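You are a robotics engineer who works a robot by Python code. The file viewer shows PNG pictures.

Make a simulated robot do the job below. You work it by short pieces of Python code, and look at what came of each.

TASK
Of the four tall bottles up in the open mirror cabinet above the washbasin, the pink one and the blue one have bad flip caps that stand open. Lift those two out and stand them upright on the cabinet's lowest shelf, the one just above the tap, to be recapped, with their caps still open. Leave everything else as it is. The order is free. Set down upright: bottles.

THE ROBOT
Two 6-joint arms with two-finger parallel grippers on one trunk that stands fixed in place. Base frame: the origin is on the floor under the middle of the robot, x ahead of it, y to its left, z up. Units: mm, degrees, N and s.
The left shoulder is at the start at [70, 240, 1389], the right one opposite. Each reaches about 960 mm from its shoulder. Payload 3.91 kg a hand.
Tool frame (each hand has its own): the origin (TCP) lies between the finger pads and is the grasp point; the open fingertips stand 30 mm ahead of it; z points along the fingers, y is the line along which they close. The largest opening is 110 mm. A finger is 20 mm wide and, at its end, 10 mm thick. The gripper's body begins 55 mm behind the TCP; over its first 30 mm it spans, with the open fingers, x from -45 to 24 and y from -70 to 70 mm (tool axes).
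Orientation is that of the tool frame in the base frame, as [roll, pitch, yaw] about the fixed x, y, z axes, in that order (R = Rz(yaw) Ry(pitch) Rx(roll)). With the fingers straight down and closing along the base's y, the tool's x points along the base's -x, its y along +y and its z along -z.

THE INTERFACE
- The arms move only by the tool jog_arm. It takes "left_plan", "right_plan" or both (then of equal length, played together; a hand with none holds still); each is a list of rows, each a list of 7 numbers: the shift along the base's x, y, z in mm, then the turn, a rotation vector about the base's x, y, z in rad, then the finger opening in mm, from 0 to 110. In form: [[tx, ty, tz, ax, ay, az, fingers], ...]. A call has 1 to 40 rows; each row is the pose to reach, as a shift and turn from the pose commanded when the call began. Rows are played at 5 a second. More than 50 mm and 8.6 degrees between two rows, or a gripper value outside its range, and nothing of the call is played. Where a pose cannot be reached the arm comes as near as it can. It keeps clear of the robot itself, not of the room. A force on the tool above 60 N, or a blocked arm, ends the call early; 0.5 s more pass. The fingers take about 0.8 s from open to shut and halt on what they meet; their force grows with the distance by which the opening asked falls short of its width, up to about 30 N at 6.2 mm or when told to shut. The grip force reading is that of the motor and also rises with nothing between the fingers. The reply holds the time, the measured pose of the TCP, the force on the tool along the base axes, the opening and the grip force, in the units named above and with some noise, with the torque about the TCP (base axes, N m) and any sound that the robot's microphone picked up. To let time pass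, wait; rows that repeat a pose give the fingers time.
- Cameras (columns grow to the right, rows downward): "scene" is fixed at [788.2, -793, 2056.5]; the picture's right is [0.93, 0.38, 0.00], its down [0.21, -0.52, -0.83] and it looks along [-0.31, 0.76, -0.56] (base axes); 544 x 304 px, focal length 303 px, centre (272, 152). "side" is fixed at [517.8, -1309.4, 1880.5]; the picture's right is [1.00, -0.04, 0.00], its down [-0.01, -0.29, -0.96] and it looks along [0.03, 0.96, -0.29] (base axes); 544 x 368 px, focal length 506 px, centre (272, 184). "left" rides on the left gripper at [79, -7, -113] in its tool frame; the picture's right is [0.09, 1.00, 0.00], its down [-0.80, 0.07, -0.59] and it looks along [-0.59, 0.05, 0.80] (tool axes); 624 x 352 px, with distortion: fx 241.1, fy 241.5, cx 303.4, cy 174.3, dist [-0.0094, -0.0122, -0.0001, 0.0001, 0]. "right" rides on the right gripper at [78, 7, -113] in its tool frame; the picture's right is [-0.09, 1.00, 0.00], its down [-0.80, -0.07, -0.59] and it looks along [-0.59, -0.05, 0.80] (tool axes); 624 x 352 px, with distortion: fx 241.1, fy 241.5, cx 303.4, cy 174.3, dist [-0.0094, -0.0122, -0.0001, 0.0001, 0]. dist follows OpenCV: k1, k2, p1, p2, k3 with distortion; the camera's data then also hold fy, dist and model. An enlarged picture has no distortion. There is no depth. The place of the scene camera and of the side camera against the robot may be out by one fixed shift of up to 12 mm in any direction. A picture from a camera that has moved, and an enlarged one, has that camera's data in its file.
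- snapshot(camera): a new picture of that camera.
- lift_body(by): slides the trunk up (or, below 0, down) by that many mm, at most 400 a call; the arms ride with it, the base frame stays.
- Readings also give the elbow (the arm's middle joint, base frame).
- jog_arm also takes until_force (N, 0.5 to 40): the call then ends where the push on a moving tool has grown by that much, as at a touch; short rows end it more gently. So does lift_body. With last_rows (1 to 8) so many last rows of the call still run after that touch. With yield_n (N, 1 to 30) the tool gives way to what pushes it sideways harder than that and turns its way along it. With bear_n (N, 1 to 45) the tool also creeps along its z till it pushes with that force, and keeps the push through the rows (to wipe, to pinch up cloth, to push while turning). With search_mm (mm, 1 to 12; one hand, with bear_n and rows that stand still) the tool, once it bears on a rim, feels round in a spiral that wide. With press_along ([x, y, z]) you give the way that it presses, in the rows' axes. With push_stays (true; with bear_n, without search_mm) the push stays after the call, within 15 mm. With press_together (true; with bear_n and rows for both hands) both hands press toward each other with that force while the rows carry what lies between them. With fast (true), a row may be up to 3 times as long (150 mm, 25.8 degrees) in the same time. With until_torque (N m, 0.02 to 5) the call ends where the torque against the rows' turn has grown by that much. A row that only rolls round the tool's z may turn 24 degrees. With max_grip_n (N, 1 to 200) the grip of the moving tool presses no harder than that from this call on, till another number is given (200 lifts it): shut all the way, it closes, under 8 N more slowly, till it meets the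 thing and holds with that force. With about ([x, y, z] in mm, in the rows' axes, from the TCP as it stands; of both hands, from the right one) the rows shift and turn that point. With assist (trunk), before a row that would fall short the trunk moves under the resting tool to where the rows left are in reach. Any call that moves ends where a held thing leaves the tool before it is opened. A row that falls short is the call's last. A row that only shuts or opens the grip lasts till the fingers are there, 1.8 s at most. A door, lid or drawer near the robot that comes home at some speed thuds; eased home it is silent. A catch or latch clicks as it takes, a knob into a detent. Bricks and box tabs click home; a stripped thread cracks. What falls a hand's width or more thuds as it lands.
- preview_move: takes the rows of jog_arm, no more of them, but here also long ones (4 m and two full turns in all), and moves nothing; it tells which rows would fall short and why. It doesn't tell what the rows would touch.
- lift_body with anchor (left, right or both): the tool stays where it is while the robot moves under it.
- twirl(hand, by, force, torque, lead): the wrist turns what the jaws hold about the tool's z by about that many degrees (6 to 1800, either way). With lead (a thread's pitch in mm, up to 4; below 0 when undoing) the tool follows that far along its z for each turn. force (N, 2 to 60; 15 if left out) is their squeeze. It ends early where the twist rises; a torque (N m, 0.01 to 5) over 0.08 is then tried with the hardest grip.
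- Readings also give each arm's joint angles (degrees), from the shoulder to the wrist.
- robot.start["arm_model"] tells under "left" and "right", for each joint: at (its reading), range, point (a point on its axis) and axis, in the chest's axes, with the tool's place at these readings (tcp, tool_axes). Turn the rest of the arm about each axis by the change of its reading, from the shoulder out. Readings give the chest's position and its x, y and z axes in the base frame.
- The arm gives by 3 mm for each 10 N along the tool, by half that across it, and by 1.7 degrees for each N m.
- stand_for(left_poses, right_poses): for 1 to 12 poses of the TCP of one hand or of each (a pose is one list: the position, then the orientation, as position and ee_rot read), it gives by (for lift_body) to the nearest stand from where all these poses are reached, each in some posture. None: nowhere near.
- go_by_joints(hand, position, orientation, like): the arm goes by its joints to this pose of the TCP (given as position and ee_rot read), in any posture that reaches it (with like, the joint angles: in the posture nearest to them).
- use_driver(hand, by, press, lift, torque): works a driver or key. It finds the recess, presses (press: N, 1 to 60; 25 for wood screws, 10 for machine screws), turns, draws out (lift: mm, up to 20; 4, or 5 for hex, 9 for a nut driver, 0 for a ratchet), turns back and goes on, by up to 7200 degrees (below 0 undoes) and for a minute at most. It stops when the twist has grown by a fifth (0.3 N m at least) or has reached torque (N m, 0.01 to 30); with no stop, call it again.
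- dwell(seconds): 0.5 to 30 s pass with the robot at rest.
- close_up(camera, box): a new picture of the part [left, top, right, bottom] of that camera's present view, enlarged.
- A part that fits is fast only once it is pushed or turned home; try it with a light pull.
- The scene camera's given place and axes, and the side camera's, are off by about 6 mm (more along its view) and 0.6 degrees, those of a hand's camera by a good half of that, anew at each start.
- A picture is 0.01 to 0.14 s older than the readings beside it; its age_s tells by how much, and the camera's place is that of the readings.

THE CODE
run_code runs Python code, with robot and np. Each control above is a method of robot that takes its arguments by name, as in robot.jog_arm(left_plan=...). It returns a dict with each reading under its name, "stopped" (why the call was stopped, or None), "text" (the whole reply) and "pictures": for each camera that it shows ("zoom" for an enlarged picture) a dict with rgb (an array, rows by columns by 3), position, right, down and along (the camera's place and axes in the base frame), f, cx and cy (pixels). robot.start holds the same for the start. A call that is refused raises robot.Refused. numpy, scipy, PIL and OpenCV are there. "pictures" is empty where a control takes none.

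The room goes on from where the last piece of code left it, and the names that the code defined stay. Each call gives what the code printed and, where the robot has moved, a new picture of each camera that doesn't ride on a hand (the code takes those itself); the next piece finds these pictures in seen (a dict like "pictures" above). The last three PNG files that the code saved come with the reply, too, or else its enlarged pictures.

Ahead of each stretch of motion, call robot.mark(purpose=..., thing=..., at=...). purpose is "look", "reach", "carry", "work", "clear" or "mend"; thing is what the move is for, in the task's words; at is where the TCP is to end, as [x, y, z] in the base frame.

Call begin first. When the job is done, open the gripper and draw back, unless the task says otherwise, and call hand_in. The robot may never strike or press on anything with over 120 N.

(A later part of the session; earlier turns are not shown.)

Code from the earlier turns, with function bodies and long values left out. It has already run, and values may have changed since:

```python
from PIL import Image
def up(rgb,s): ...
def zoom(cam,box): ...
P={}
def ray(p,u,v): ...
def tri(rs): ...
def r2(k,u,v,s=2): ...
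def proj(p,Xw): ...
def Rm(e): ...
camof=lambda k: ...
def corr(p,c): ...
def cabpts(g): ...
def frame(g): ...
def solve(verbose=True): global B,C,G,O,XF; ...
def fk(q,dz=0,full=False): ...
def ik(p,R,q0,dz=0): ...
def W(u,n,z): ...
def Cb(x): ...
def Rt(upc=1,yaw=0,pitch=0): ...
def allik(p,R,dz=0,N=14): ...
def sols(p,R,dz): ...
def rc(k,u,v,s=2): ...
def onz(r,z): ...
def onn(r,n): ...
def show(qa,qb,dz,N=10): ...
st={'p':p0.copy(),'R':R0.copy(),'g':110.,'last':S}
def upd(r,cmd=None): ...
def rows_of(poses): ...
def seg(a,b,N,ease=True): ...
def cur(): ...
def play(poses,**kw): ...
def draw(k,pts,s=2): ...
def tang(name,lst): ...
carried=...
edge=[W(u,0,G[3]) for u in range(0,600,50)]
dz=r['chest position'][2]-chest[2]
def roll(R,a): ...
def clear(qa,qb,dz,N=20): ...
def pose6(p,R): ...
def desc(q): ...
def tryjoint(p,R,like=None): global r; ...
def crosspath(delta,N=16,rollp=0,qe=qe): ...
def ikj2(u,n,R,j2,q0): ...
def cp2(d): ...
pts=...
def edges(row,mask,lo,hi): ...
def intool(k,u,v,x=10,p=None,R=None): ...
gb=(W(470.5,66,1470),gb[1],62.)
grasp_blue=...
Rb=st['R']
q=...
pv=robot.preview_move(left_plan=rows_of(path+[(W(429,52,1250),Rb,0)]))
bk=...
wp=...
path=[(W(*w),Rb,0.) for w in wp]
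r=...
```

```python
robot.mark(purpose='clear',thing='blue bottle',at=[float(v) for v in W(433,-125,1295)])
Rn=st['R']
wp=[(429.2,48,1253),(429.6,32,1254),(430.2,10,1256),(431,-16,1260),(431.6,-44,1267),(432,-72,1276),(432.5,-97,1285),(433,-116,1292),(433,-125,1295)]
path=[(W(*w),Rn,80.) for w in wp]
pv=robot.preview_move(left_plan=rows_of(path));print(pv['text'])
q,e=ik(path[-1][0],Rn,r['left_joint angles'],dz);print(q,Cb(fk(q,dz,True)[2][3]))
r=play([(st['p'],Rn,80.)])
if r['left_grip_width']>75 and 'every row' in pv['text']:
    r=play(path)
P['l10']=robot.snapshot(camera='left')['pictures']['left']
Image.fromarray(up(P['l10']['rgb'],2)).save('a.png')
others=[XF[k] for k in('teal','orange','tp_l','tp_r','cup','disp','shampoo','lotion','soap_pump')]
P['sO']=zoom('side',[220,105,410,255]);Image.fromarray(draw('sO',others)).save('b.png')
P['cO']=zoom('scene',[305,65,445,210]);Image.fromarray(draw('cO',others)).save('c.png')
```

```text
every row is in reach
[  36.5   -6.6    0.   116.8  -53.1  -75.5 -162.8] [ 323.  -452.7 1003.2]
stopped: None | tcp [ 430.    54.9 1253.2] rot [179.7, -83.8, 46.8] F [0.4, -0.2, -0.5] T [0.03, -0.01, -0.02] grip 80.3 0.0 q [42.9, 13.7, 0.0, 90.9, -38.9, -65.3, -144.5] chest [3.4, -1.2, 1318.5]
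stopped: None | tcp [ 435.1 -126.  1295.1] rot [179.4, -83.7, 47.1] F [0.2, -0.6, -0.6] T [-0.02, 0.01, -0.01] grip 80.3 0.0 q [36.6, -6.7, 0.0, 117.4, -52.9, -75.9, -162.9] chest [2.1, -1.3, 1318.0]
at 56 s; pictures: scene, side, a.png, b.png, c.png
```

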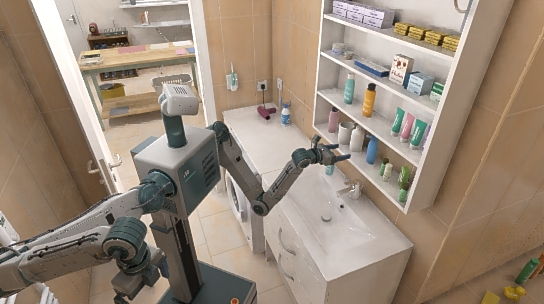

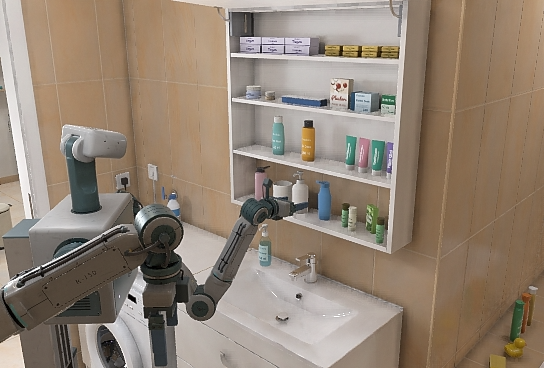

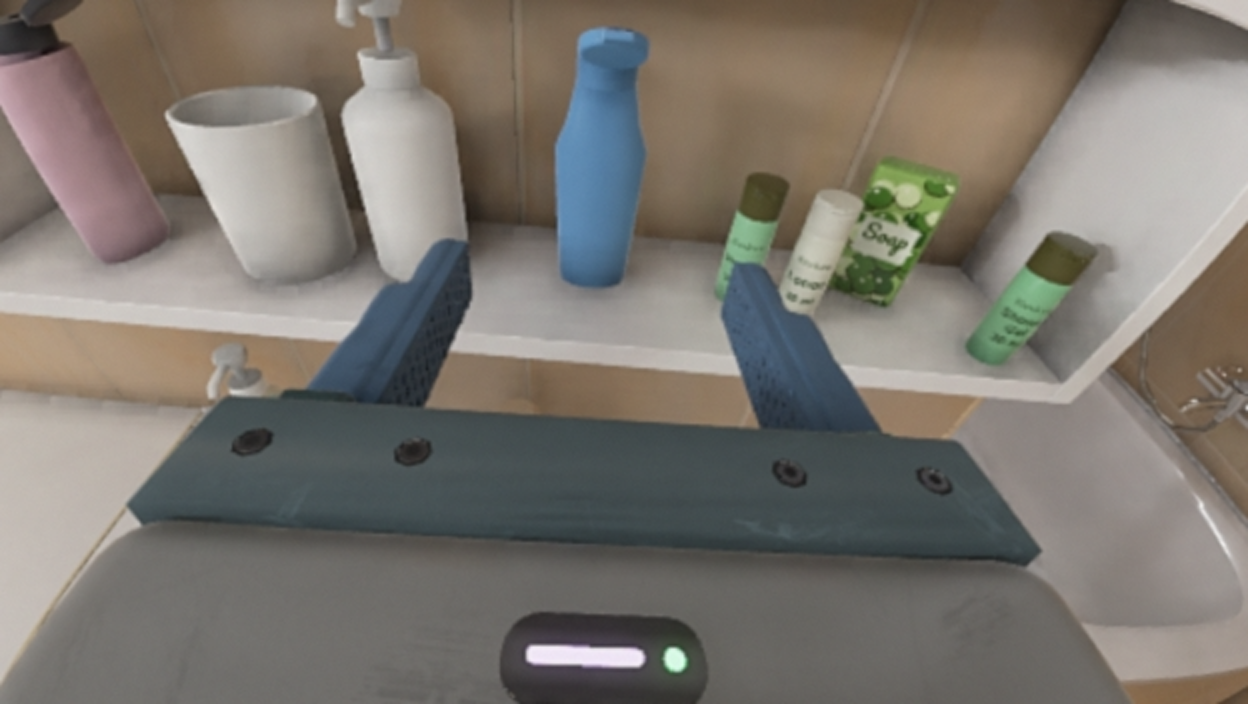

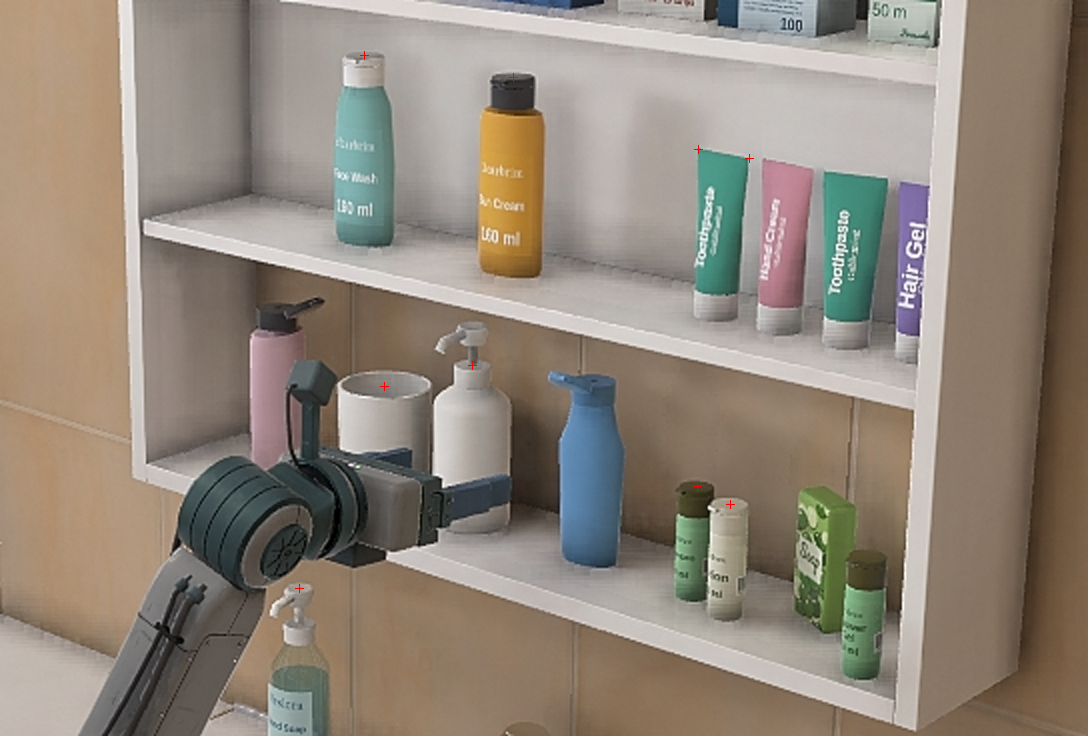

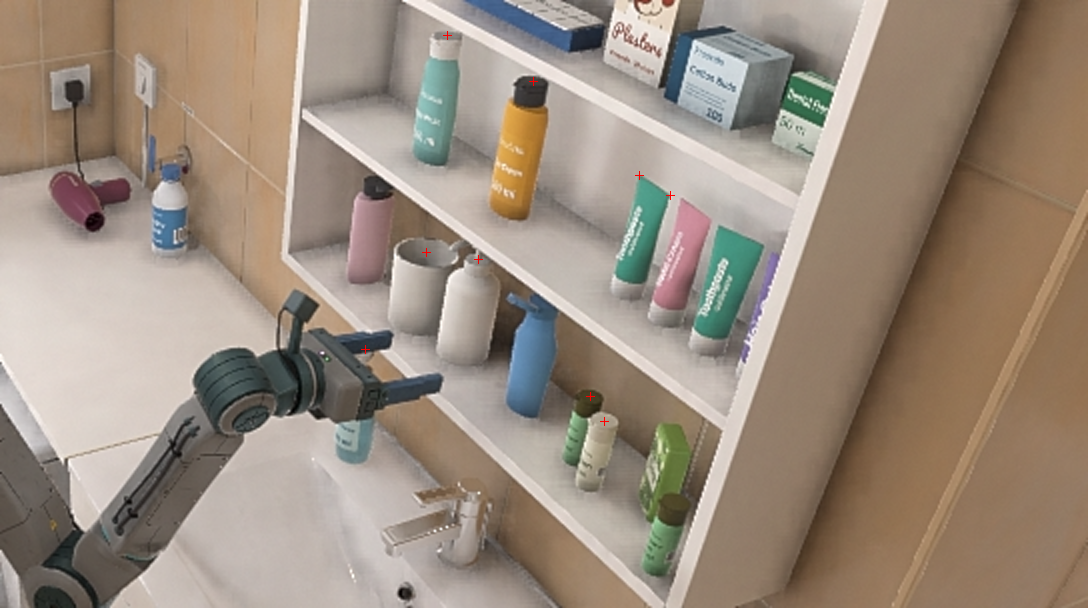

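Request:
hand_in()

```text
Handed in.
```

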